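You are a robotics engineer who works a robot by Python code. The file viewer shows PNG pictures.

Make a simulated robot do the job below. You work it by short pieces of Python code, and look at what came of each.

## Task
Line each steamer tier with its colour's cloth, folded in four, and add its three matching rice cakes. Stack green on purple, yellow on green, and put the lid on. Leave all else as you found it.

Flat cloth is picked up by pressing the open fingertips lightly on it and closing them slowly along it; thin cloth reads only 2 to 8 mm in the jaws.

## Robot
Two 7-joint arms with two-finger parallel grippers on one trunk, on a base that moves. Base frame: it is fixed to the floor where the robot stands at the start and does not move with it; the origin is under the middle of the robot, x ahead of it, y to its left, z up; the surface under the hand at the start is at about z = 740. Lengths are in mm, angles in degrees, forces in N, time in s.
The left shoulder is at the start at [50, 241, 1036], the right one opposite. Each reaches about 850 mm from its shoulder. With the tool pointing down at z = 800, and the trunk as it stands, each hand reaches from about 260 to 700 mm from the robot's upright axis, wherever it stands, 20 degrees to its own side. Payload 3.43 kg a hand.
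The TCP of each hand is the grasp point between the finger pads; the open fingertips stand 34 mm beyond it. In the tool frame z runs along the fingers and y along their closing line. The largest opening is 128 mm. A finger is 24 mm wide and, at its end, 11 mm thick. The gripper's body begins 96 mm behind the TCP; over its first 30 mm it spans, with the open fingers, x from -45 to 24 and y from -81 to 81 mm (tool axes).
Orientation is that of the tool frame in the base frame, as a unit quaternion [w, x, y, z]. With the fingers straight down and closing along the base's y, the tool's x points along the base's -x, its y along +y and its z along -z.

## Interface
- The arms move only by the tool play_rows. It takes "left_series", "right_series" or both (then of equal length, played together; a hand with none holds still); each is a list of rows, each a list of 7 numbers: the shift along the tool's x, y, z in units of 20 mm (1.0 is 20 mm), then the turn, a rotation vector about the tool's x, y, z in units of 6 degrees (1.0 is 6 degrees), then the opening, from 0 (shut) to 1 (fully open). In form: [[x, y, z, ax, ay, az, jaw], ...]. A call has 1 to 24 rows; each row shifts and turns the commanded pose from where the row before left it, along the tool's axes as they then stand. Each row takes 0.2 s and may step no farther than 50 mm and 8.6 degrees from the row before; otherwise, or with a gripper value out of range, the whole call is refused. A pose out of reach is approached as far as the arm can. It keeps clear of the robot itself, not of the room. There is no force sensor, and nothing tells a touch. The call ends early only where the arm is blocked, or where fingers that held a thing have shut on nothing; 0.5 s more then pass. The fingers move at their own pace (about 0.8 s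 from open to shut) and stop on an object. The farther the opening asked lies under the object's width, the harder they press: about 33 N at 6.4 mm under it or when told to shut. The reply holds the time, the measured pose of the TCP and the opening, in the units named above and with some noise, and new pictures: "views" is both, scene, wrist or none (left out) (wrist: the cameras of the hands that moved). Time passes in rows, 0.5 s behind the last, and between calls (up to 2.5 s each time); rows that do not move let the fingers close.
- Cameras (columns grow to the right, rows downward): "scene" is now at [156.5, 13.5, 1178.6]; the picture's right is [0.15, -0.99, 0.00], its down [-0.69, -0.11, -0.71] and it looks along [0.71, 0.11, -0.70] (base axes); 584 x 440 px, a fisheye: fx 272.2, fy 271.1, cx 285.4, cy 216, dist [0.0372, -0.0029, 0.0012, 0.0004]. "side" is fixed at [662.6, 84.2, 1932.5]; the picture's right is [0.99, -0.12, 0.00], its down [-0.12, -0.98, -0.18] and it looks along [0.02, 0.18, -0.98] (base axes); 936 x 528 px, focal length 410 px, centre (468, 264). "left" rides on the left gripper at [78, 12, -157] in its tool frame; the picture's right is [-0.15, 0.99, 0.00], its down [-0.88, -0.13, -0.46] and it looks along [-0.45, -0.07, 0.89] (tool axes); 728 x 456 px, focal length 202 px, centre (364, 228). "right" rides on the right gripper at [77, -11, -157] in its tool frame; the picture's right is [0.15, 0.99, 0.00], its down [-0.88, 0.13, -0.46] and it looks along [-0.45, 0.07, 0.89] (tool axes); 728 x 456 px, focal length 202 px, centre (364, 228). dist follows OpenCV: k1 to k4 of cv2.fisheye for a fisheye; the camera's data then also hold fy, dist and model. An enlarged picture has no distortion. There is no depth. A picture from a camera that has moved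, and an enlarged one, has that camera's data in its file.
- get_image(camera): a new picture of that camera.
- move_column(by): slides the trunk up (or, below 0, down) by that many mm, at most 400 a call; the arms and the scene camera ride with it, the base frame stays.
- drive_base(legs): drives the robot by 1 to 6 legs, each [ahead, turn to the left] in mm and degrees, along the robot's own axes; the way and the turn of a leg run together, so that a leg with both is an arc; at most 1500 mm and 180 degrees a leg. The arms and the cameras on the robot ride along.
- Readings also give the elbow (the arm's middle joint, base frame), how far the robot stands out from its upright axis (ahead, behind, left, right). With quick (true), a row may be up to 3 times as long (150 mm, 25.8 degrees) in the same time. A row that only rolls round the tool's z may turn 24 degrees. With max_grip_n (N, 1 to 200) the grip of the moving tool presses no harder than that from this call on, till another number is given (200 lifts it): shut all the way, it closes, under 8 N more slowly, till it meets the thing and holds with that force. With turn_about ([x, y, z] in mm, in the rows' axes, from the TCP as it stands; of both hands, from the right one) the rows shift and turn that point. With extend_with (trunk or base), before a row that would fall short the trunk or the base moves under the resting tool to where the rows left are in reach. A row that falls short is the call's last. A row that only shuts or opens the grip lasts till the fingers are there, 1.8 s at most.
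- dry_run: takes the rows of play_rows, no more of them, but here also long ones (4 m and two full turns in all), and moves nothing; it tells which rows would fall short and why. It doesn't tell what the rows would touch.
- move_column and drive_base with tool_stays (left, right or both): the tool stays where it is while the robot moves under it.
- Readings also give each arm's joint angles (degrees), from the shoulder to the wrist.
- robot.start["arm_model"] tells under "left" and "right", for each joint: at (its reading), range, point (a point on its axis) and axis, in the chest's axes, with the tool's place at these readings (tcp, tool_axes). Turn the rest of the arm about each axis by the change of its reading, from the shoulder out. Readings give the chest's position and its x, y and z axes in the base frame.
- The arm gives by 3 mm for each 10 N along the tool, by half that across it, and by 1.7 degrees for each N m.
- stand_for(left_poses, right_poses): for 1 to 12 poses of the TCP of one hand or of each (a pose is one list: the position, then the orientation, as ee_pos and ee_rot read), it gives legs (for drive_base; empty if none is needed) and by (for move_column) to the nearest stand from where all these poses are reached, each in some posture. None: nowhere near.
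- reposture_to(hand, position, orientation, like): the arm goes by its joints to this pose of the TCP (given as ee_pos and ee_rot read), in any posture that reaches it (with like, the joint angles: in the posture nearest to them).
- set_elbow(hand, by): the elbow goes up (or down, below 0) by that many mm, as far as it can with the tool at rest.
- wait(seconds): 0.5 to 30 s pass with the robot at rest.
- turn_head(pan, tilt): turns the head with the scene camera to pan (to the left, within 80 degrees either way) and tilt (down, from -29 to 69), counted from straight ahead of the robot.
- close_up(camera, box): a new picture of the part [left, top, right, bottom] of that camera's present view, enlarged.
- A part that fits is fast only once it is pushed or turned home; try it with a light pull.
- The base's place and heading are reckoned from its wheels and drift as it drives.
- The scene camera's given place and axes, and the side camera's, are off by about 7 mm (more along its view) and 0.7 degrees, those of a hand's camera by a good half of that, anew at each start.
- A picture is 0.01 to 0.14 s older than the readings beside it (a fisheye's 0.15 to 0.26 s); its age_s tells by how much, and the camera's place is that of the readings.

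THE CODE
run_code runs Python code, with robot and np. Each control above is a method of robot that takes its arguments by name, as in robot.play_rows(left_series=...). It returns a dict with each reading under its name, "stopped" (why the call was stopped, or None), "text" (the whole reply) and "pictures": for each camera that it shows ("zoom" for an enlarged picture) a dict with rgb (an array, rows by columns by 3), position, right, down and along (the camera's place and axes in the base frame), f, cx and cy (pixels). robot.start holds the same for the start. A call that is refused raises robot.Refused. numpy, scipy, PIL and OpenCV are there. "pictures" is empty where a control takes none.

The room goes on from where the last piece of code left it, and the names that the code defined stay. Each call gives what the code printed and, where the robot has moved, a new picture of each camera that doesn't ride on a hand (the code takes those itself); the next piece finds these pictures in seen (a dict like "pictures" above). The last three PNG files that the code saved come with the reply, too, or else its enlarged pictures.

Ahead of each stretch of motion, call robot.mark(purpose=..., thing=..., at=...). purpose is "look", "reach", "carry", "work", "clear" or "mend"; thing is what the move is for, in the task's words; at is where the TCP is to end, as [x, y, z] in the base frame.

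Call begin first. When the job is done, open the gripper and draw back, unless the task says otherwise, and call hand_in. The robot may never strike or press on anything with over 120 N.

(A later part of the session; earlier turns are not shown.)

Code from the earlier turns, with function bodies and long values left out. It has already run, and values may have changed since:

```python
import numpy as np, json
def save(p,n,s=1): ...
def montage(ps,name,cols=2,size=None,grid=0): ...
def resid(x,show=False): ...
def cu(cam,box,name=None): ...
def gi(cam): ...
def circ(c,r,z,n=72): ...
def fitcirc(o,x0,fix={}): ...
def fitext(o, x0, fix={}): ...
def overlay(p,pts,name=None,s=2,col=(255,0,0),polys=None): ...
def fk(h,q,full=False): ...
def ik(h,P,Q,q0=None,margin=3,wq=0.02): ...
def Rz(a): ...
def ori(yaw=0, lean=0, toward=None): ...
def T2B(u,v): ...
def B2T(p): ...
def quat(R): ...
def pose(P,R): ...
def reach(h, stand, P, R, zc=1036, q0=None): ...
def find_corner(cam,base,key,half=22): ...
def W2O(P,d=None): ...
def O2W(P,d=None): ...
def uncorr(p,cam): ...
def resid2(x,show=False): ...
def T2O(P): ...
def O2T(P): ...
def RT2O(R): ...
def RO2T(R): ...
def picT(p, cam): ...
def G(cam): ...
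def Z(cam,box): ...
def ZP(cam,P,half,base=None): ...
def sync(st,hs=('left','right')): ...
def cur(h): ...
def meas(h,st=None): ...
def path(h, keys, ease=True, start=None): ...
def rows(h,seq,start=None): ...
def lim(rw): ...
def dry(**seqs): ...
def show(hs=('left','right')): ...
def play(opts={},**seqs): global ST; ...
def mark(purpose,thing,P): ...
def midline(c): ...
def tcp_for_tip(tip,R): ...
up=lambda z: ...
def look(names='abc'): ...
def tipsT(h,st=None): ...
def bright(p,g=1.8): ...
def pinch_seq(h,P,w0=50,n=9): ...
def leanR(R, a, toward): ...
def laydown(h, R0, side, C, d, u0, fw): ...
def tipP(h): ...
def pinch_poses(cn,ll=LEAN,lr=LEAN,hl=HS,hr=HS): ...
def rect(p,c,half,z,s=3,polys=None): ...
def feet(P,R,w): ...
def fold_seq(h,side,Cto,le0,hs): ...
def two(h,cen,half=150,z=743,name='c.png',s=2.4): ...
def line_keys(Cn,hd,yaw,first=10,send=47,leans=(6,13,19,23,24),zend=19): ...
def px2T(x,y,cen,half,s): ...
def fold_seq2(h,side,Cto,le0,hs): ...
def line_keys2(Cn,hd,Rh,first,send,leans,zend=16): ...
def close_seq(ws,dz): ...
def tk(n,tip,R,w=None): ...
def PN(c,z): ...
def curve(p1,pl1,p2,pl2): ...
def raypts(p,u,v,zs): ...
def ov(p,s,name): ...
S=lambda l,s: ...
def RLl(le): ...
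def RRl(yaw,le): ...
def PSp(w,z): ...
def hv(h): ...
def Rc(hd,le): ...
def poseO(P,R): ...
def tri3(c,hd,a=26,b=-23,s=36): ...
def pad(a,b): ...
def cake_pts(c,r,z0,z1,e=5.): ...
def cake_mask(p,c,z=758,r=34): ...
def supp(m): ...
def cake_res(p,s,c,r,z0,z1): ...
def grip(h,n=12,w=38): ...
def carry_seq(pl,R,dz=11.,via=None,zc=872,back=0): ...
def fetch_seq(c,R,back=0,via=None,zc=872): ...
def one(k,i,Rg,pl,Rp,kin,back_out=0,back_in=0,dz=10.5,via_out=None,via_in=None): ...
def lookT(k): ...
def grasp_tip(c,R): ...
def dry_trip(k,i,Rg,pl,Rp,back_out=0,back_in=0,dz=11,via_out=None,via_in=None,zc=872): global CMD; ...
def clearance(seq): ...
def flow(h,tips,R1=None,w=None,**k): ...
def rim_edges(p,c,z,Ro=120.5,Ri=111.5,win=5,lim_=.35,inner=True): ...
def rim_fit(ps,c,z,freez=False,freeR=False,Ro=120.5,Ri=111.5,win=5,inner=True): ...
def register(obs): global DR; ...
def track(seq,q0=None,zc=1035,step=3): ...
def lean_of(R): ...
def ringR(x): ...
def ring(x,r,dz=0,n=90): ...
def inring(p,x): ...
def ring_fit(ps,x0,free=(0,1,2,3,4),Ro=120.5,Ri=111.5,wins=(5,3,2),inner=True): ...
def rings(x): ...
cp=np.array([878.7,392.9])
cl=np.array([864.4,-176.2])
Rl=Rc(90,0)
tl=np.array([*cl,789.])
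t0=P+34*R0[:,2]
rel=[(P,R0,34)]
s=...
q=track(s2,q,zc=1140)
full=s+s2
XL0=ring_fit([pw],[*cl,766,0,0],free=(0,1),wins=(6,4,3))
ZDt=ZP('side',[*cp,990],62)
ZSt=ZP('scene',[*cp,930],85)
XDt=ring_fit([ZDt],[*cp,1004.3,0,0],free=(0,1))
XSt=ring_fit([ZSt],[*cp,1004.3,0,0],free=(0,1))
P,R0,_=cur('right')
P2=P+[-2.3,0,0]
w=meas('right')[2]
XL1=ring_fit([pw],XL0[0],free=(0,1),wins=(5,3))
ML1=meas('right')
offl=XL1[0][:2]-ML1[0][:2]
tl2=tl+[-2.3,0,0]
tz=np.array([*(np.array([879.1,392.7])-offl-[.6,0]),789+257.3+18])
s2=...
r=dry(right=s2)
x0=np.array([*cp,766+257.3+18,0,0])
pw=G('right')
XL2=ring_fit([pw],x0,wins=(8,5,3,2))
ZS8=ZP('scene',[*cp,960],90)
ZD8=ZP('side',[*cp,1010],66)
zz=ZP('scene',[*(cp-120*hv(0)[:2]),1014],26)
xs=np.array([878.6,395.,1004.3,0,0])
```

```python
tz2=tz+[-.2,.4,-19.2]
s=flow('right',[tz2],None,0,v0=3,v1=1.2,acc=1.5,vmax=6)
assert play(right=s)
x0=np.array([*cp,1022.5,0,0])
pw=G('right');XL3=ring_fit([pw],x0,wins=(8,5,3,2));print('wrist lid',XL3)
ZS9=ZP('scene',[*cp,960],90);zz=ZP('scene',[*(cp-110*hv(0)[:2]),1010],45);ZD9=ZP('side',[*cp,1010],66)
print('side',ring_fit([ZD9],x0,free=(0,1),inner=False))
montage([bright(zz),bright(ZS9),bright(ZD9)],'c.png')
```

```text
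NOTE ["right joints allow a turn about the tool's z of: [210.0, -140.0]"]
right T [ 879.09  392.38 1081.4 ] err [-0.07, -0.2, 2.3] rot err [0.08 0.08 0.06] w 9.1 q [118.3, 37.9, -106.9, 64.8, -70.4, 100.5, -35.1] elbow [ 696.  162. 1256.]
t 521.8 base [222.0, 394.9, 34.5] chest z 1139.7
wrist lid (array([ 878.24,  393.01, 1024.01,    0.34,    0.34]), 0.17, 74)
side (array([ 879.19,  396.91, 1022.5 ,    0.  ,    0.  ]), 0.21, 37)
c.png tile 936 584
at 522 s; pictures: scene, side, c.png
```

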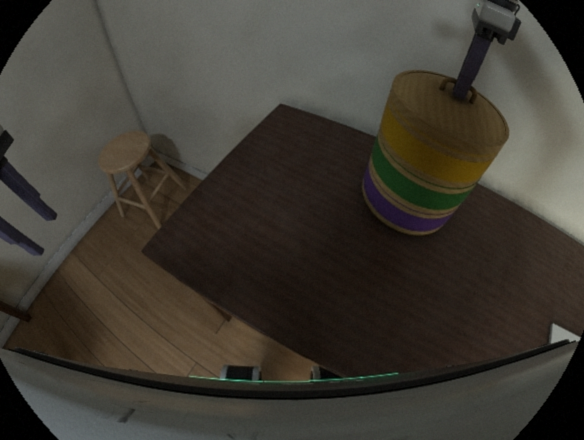

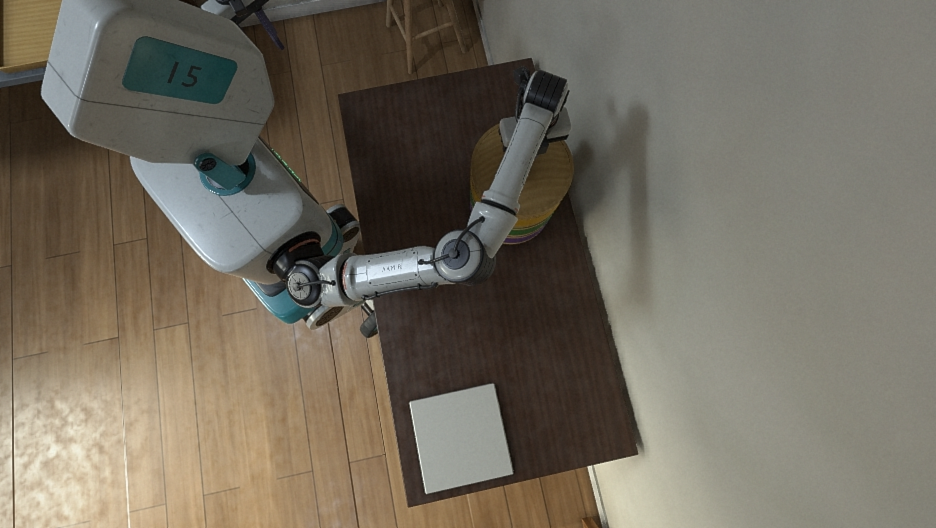

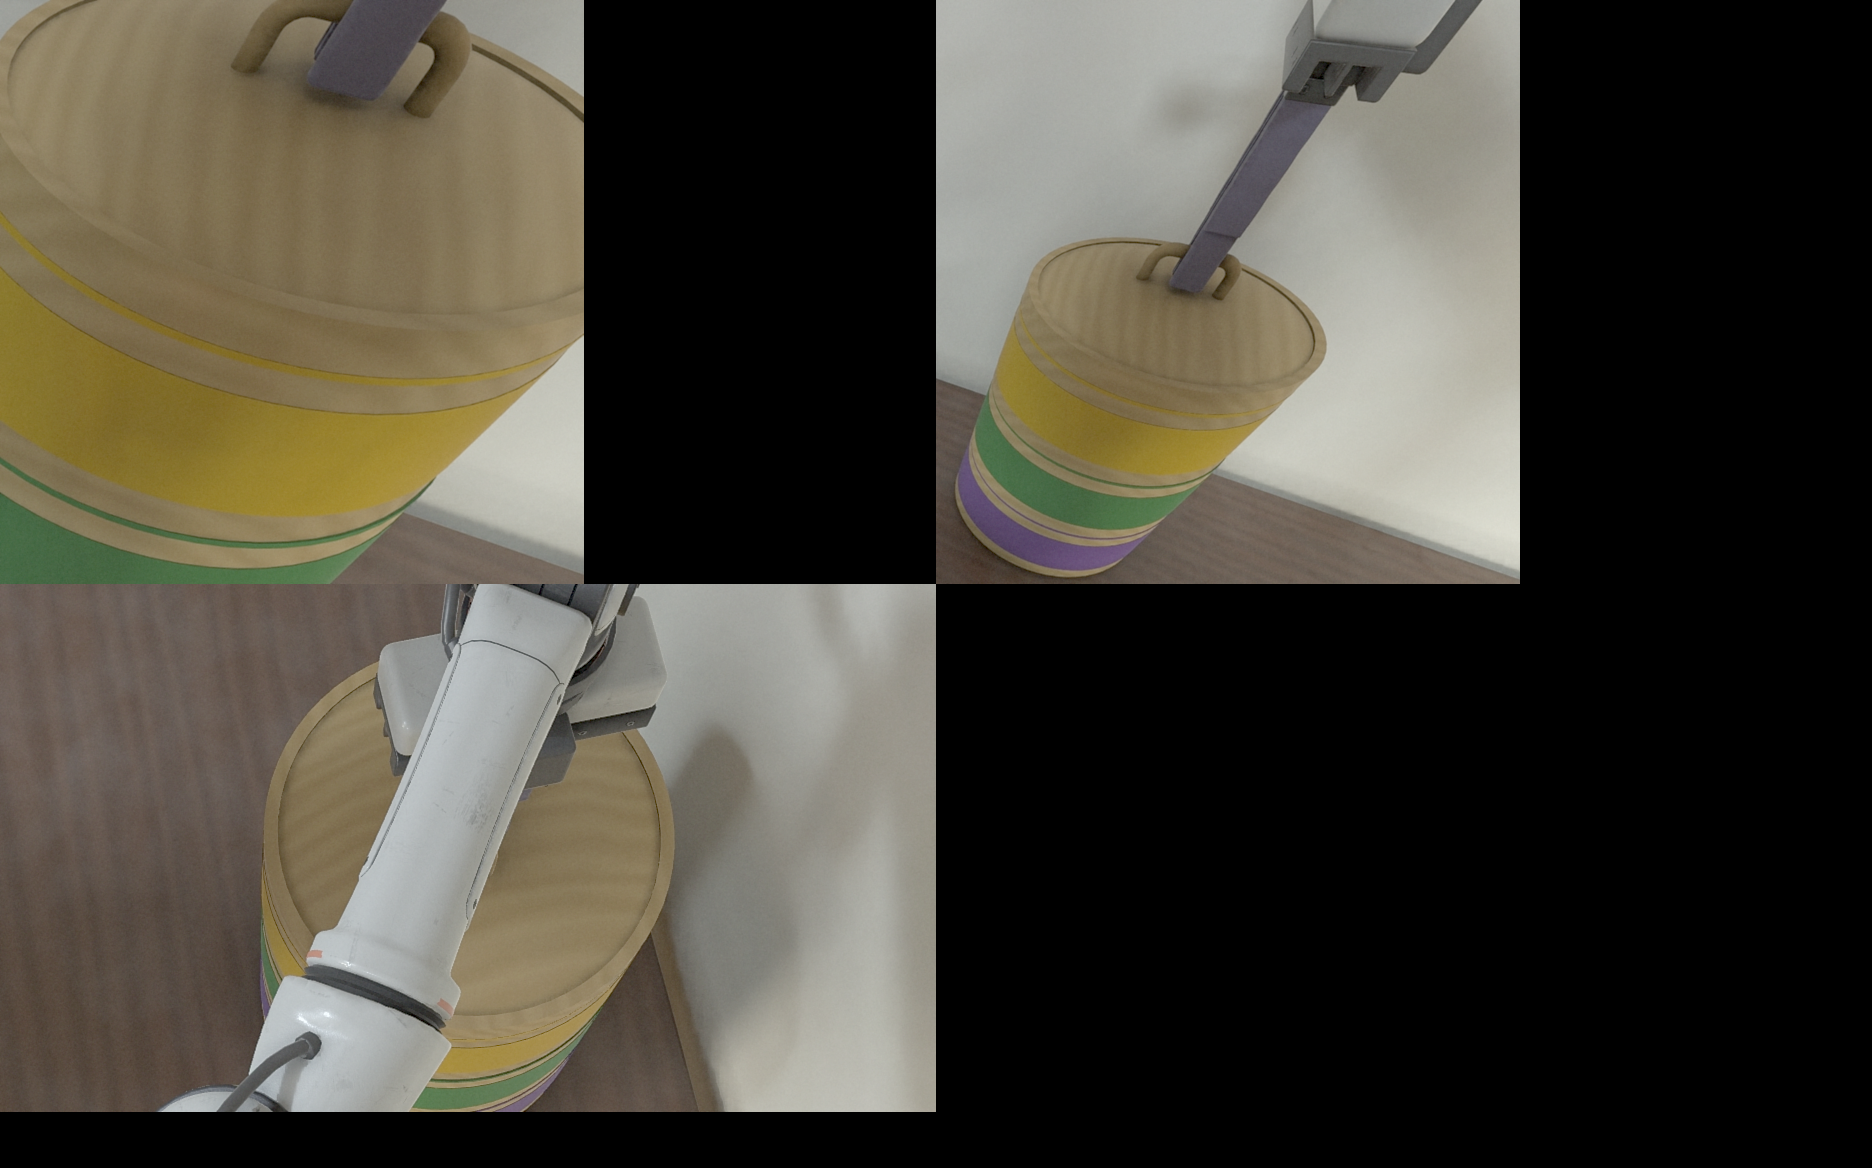

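```python
P,R0,_=cur('right');t0=P+34*R0[:,2];rel=[(P,R0,44)]
s=flow('right',[t0+up(58),np.array([800,230,1085.]),np.array([760,130,1020.])],None,70,start=rel[-1],rad=[25,60],vmax=40,v1=4,wspan=(.4,.8))
for p,R,w in s:
    t=p+34*R[:,2];print(t.round(),round(np.linalg.norm(t[:2]-cp)))
r=dry(right=s);assert 'every row' in r['text']
mark('clear','lid',s[-1][0]);assert play(right=rel);assert play(right=s)
pw=G('right');ZSf=ZP('scene',[*cp,920],90);ZDf=ZP('side',[*cp,980],70)
x0=np.array([*cp,1023.5,0,0]);print('side',ring_fit([ZDf],x0,free=(0,1),inner=False),'both',ring_fit([ZDf,ZSf],x0))
montage([bright(ZSf),bright(ZDf),bright(ZP('right',[*cp,900],130)),bright(ZP('side',[600,-220,760],60))],'c.png')
```

```text
[ 879.  393. 1054.] 1
[ 879.  393. 1070.] 1
[ 878.  390. 1088.] 3
[ 871.  376. 1097.] 19
[ 860.  352. 1098.] 45
[ 845.  322. 1095.] 78
[ 829.  289. 1091.] 115
[ 813.  256. 1084.] 152
[ 798.  223. 1074.] 188
[ 785.  192. 1060.] 222
[ 775.  167. 1044.] 249
[ 767.  148. 1032.] 269
[ 762.  136. 1024.] 282
[ 760.  130. 1020.] 288
right 14 rows, max step (np.float64(37.3), np.float64(0.0))
right hand would fall short: row 13, 14 (row 13: joint 1, 6 at its end (1 is at the shoulder); short by 7.0 mm and 0.0 degrees; another posture of the arm reaches the last pose; with extend_with the robot looks for a place from which the rows are in reach)
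Traceback (most recent call last):
  File "code185", line 5, in <module>
    r=dry(right=s);assert 'every row' in r['text']
                          ^^^^^^^^^^^^^^^^^^^^^^^^
AssertionError
at 522 s; pictures: scene, side
```

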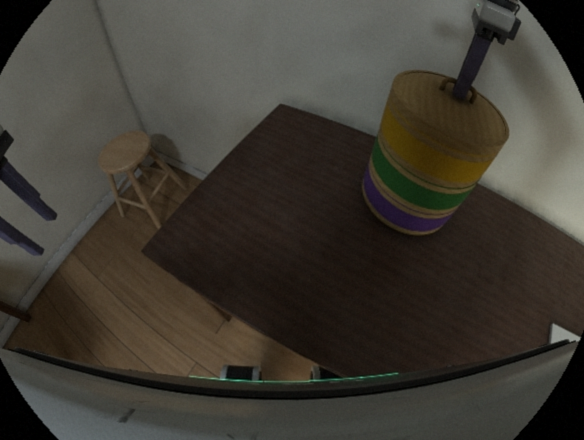

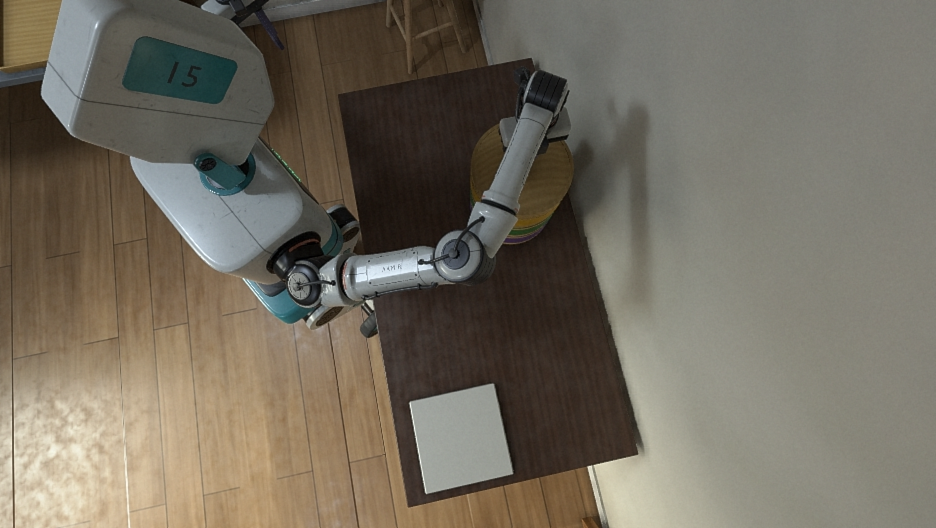

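```python
Rf=ori(270,22,10)
s=flow('right',[t0+up(58),np.array([835,230,1085.]),np.array([800,120,1020.])],Rf,70,start=rel[-1],rad=[25,60],vmax=40,v1=4,wspan=(.4,.8),rot=(.2,.8))
track(s,zc=1140)
r=dry(right=s);assert 'every row' in r['text']
mark('clear','lid',s[-1][0]);assert play(right=rel);assert play(right=s)
pw=G('right');ZSf=ZP('scene',[*cp,920],90);ZDf=ZP('side',[*cp,980],70)
x0=np.array([*cp,1023.5,0,0]);print('side',ring_fit([ZDf],x0,free=(0,1),inner=False),'both',ring_fit([ZDf,ZSf],x0))
montage([bright(ZSf),bright(ZDf),bright(pw),bright(ZP('side',[600,-220,760],60))],'c.png')
```

```text
0 [ 879.  393. 1055.] [ 119.   37. -107.   64.  -70.  101.  -35.] 0.0 539
3 [ 873.  368. 1098.] [ 125.   41. -106.   68.  -71.  104.  -35.] 0.0 529
6 [ 844.  265. 1087.] [ 133.   66. -106.   97.  -80.  103.  -30.] 0.0 433
9 [ 814.  163. 1046.] [ 137.   93. -104.  118.  -91.  106.  -37.] 0.0 349
12 [ 800.  120. 1020.] [ 137.  103. -102.  122.  -95.  107.  -44.] 0.0 333
right 13 rows, max step (np.float64(40.7), np.float64(3.4))
every row is in reach
NOTE ["right joints allow a turn about the tool's z of: [210.0, -140.0]"]
right T [ 878.99  392.39 1079.1 ] err [-0.17, -0.19, 0.0] rot err [0.01 0.16 0.06] w 44.2 q [118.2, 38.0, -106.9, 65.1, -70.4, 100.2, -34.9] elbow [ 696.  161. 1255.]
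t 522.8 base [222.0, 394.9, 34.5] chest z 1139.6
NOTE ["right joints allow a turn about the tool's z of: [210.0, -120.0]"]
right T [ 788.04  117.33 1051.7 ] err [0.59, -0.46, 0.18] rot err [0.2  0.03 0.19] w 71.0 q [141.0, 103.5, -105.2, 121.3, -95.4, 107.8, -44.8] elbow [ 537.  -79. 1095.]
t 526.2 base [222.0, 394.9, 34.5] chest z 1139.7
side (array([ 878.89,  396.4 , 1023.5 ,    0.  ,    0.  ]), 0.01, 49) both (array([ 878.05,  395.11, 1024.79,    0.39,   -0.33]), 0.19, 113)
c.png tile 936 584
at 526 s; pictures: scene, side, c.png
```

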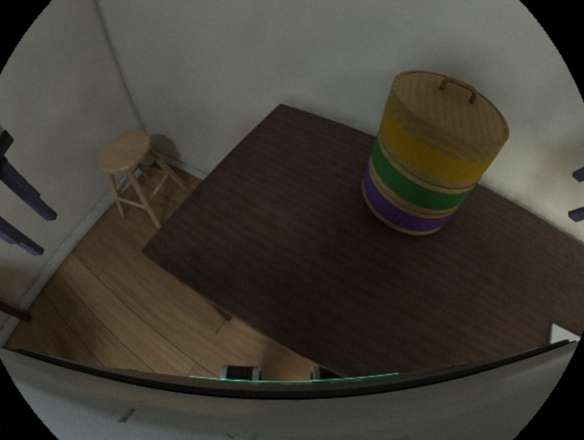

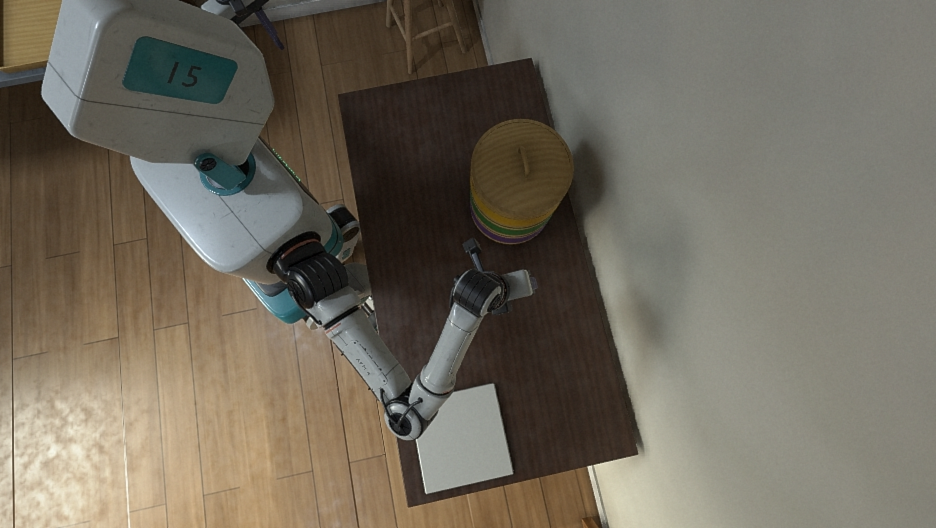

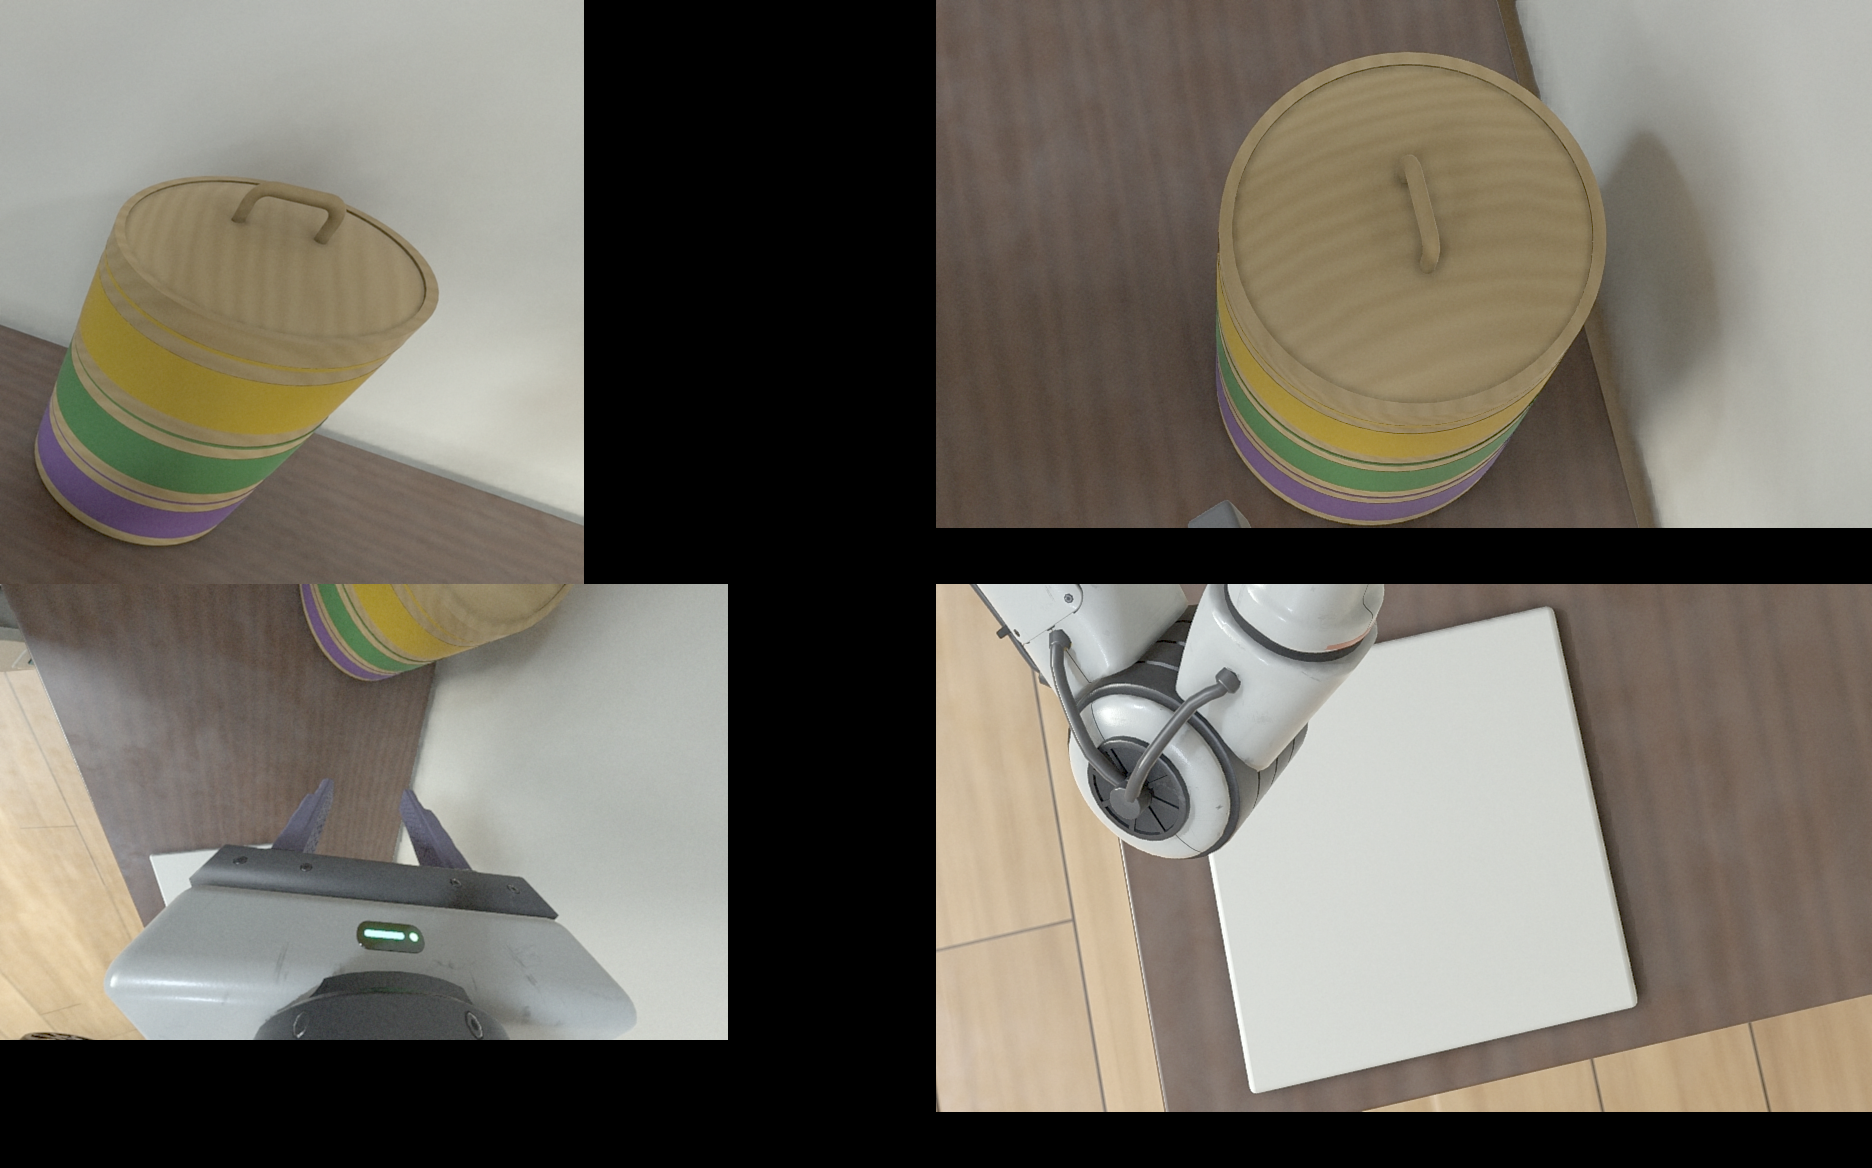

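```python
a=robot.start['pictures']['side']['rgb'] if 'side' in robot.start['pictures'] else None
b=robot.get_image(camera='side')['pictures']['side']['rgb']
save(np.vstack([a,b]) if a is not None else b,'c.png')
```

```text
at 526 s; pictures: c.png
```

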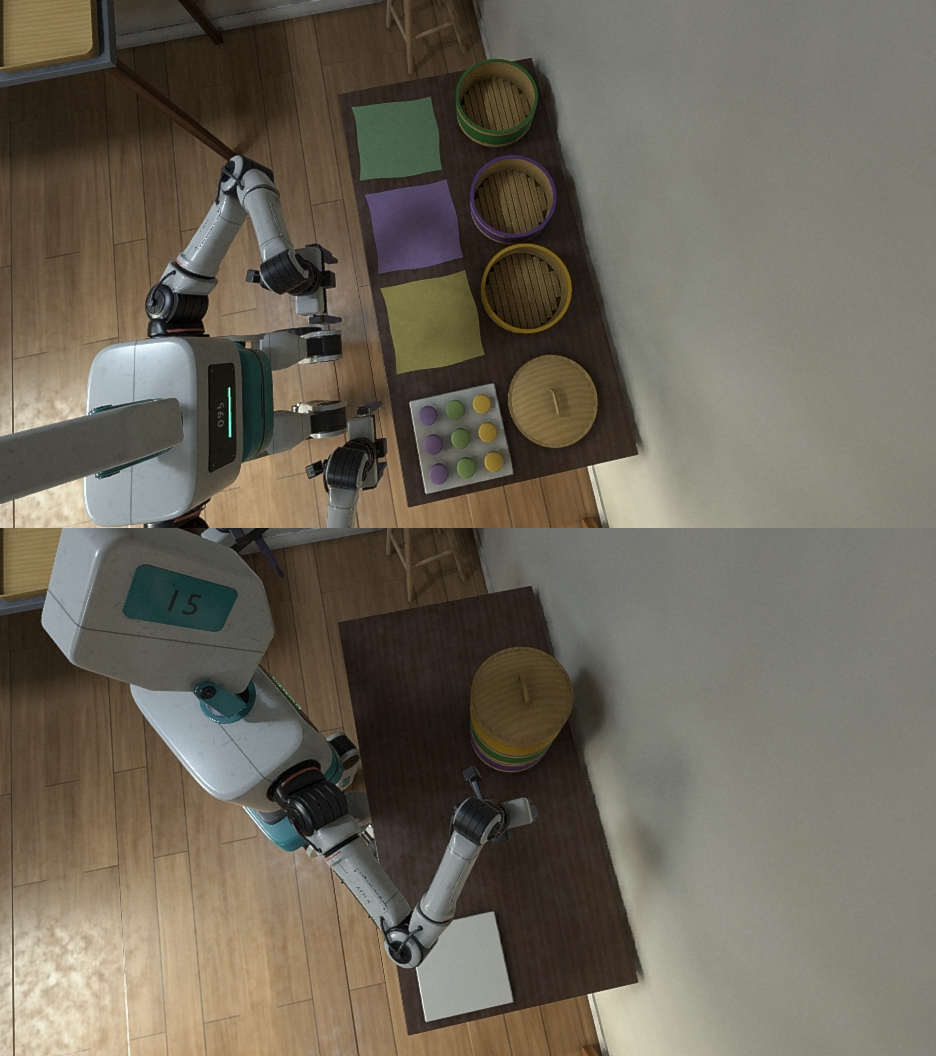

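Request:
hand_in()

```text
Handed in.
```

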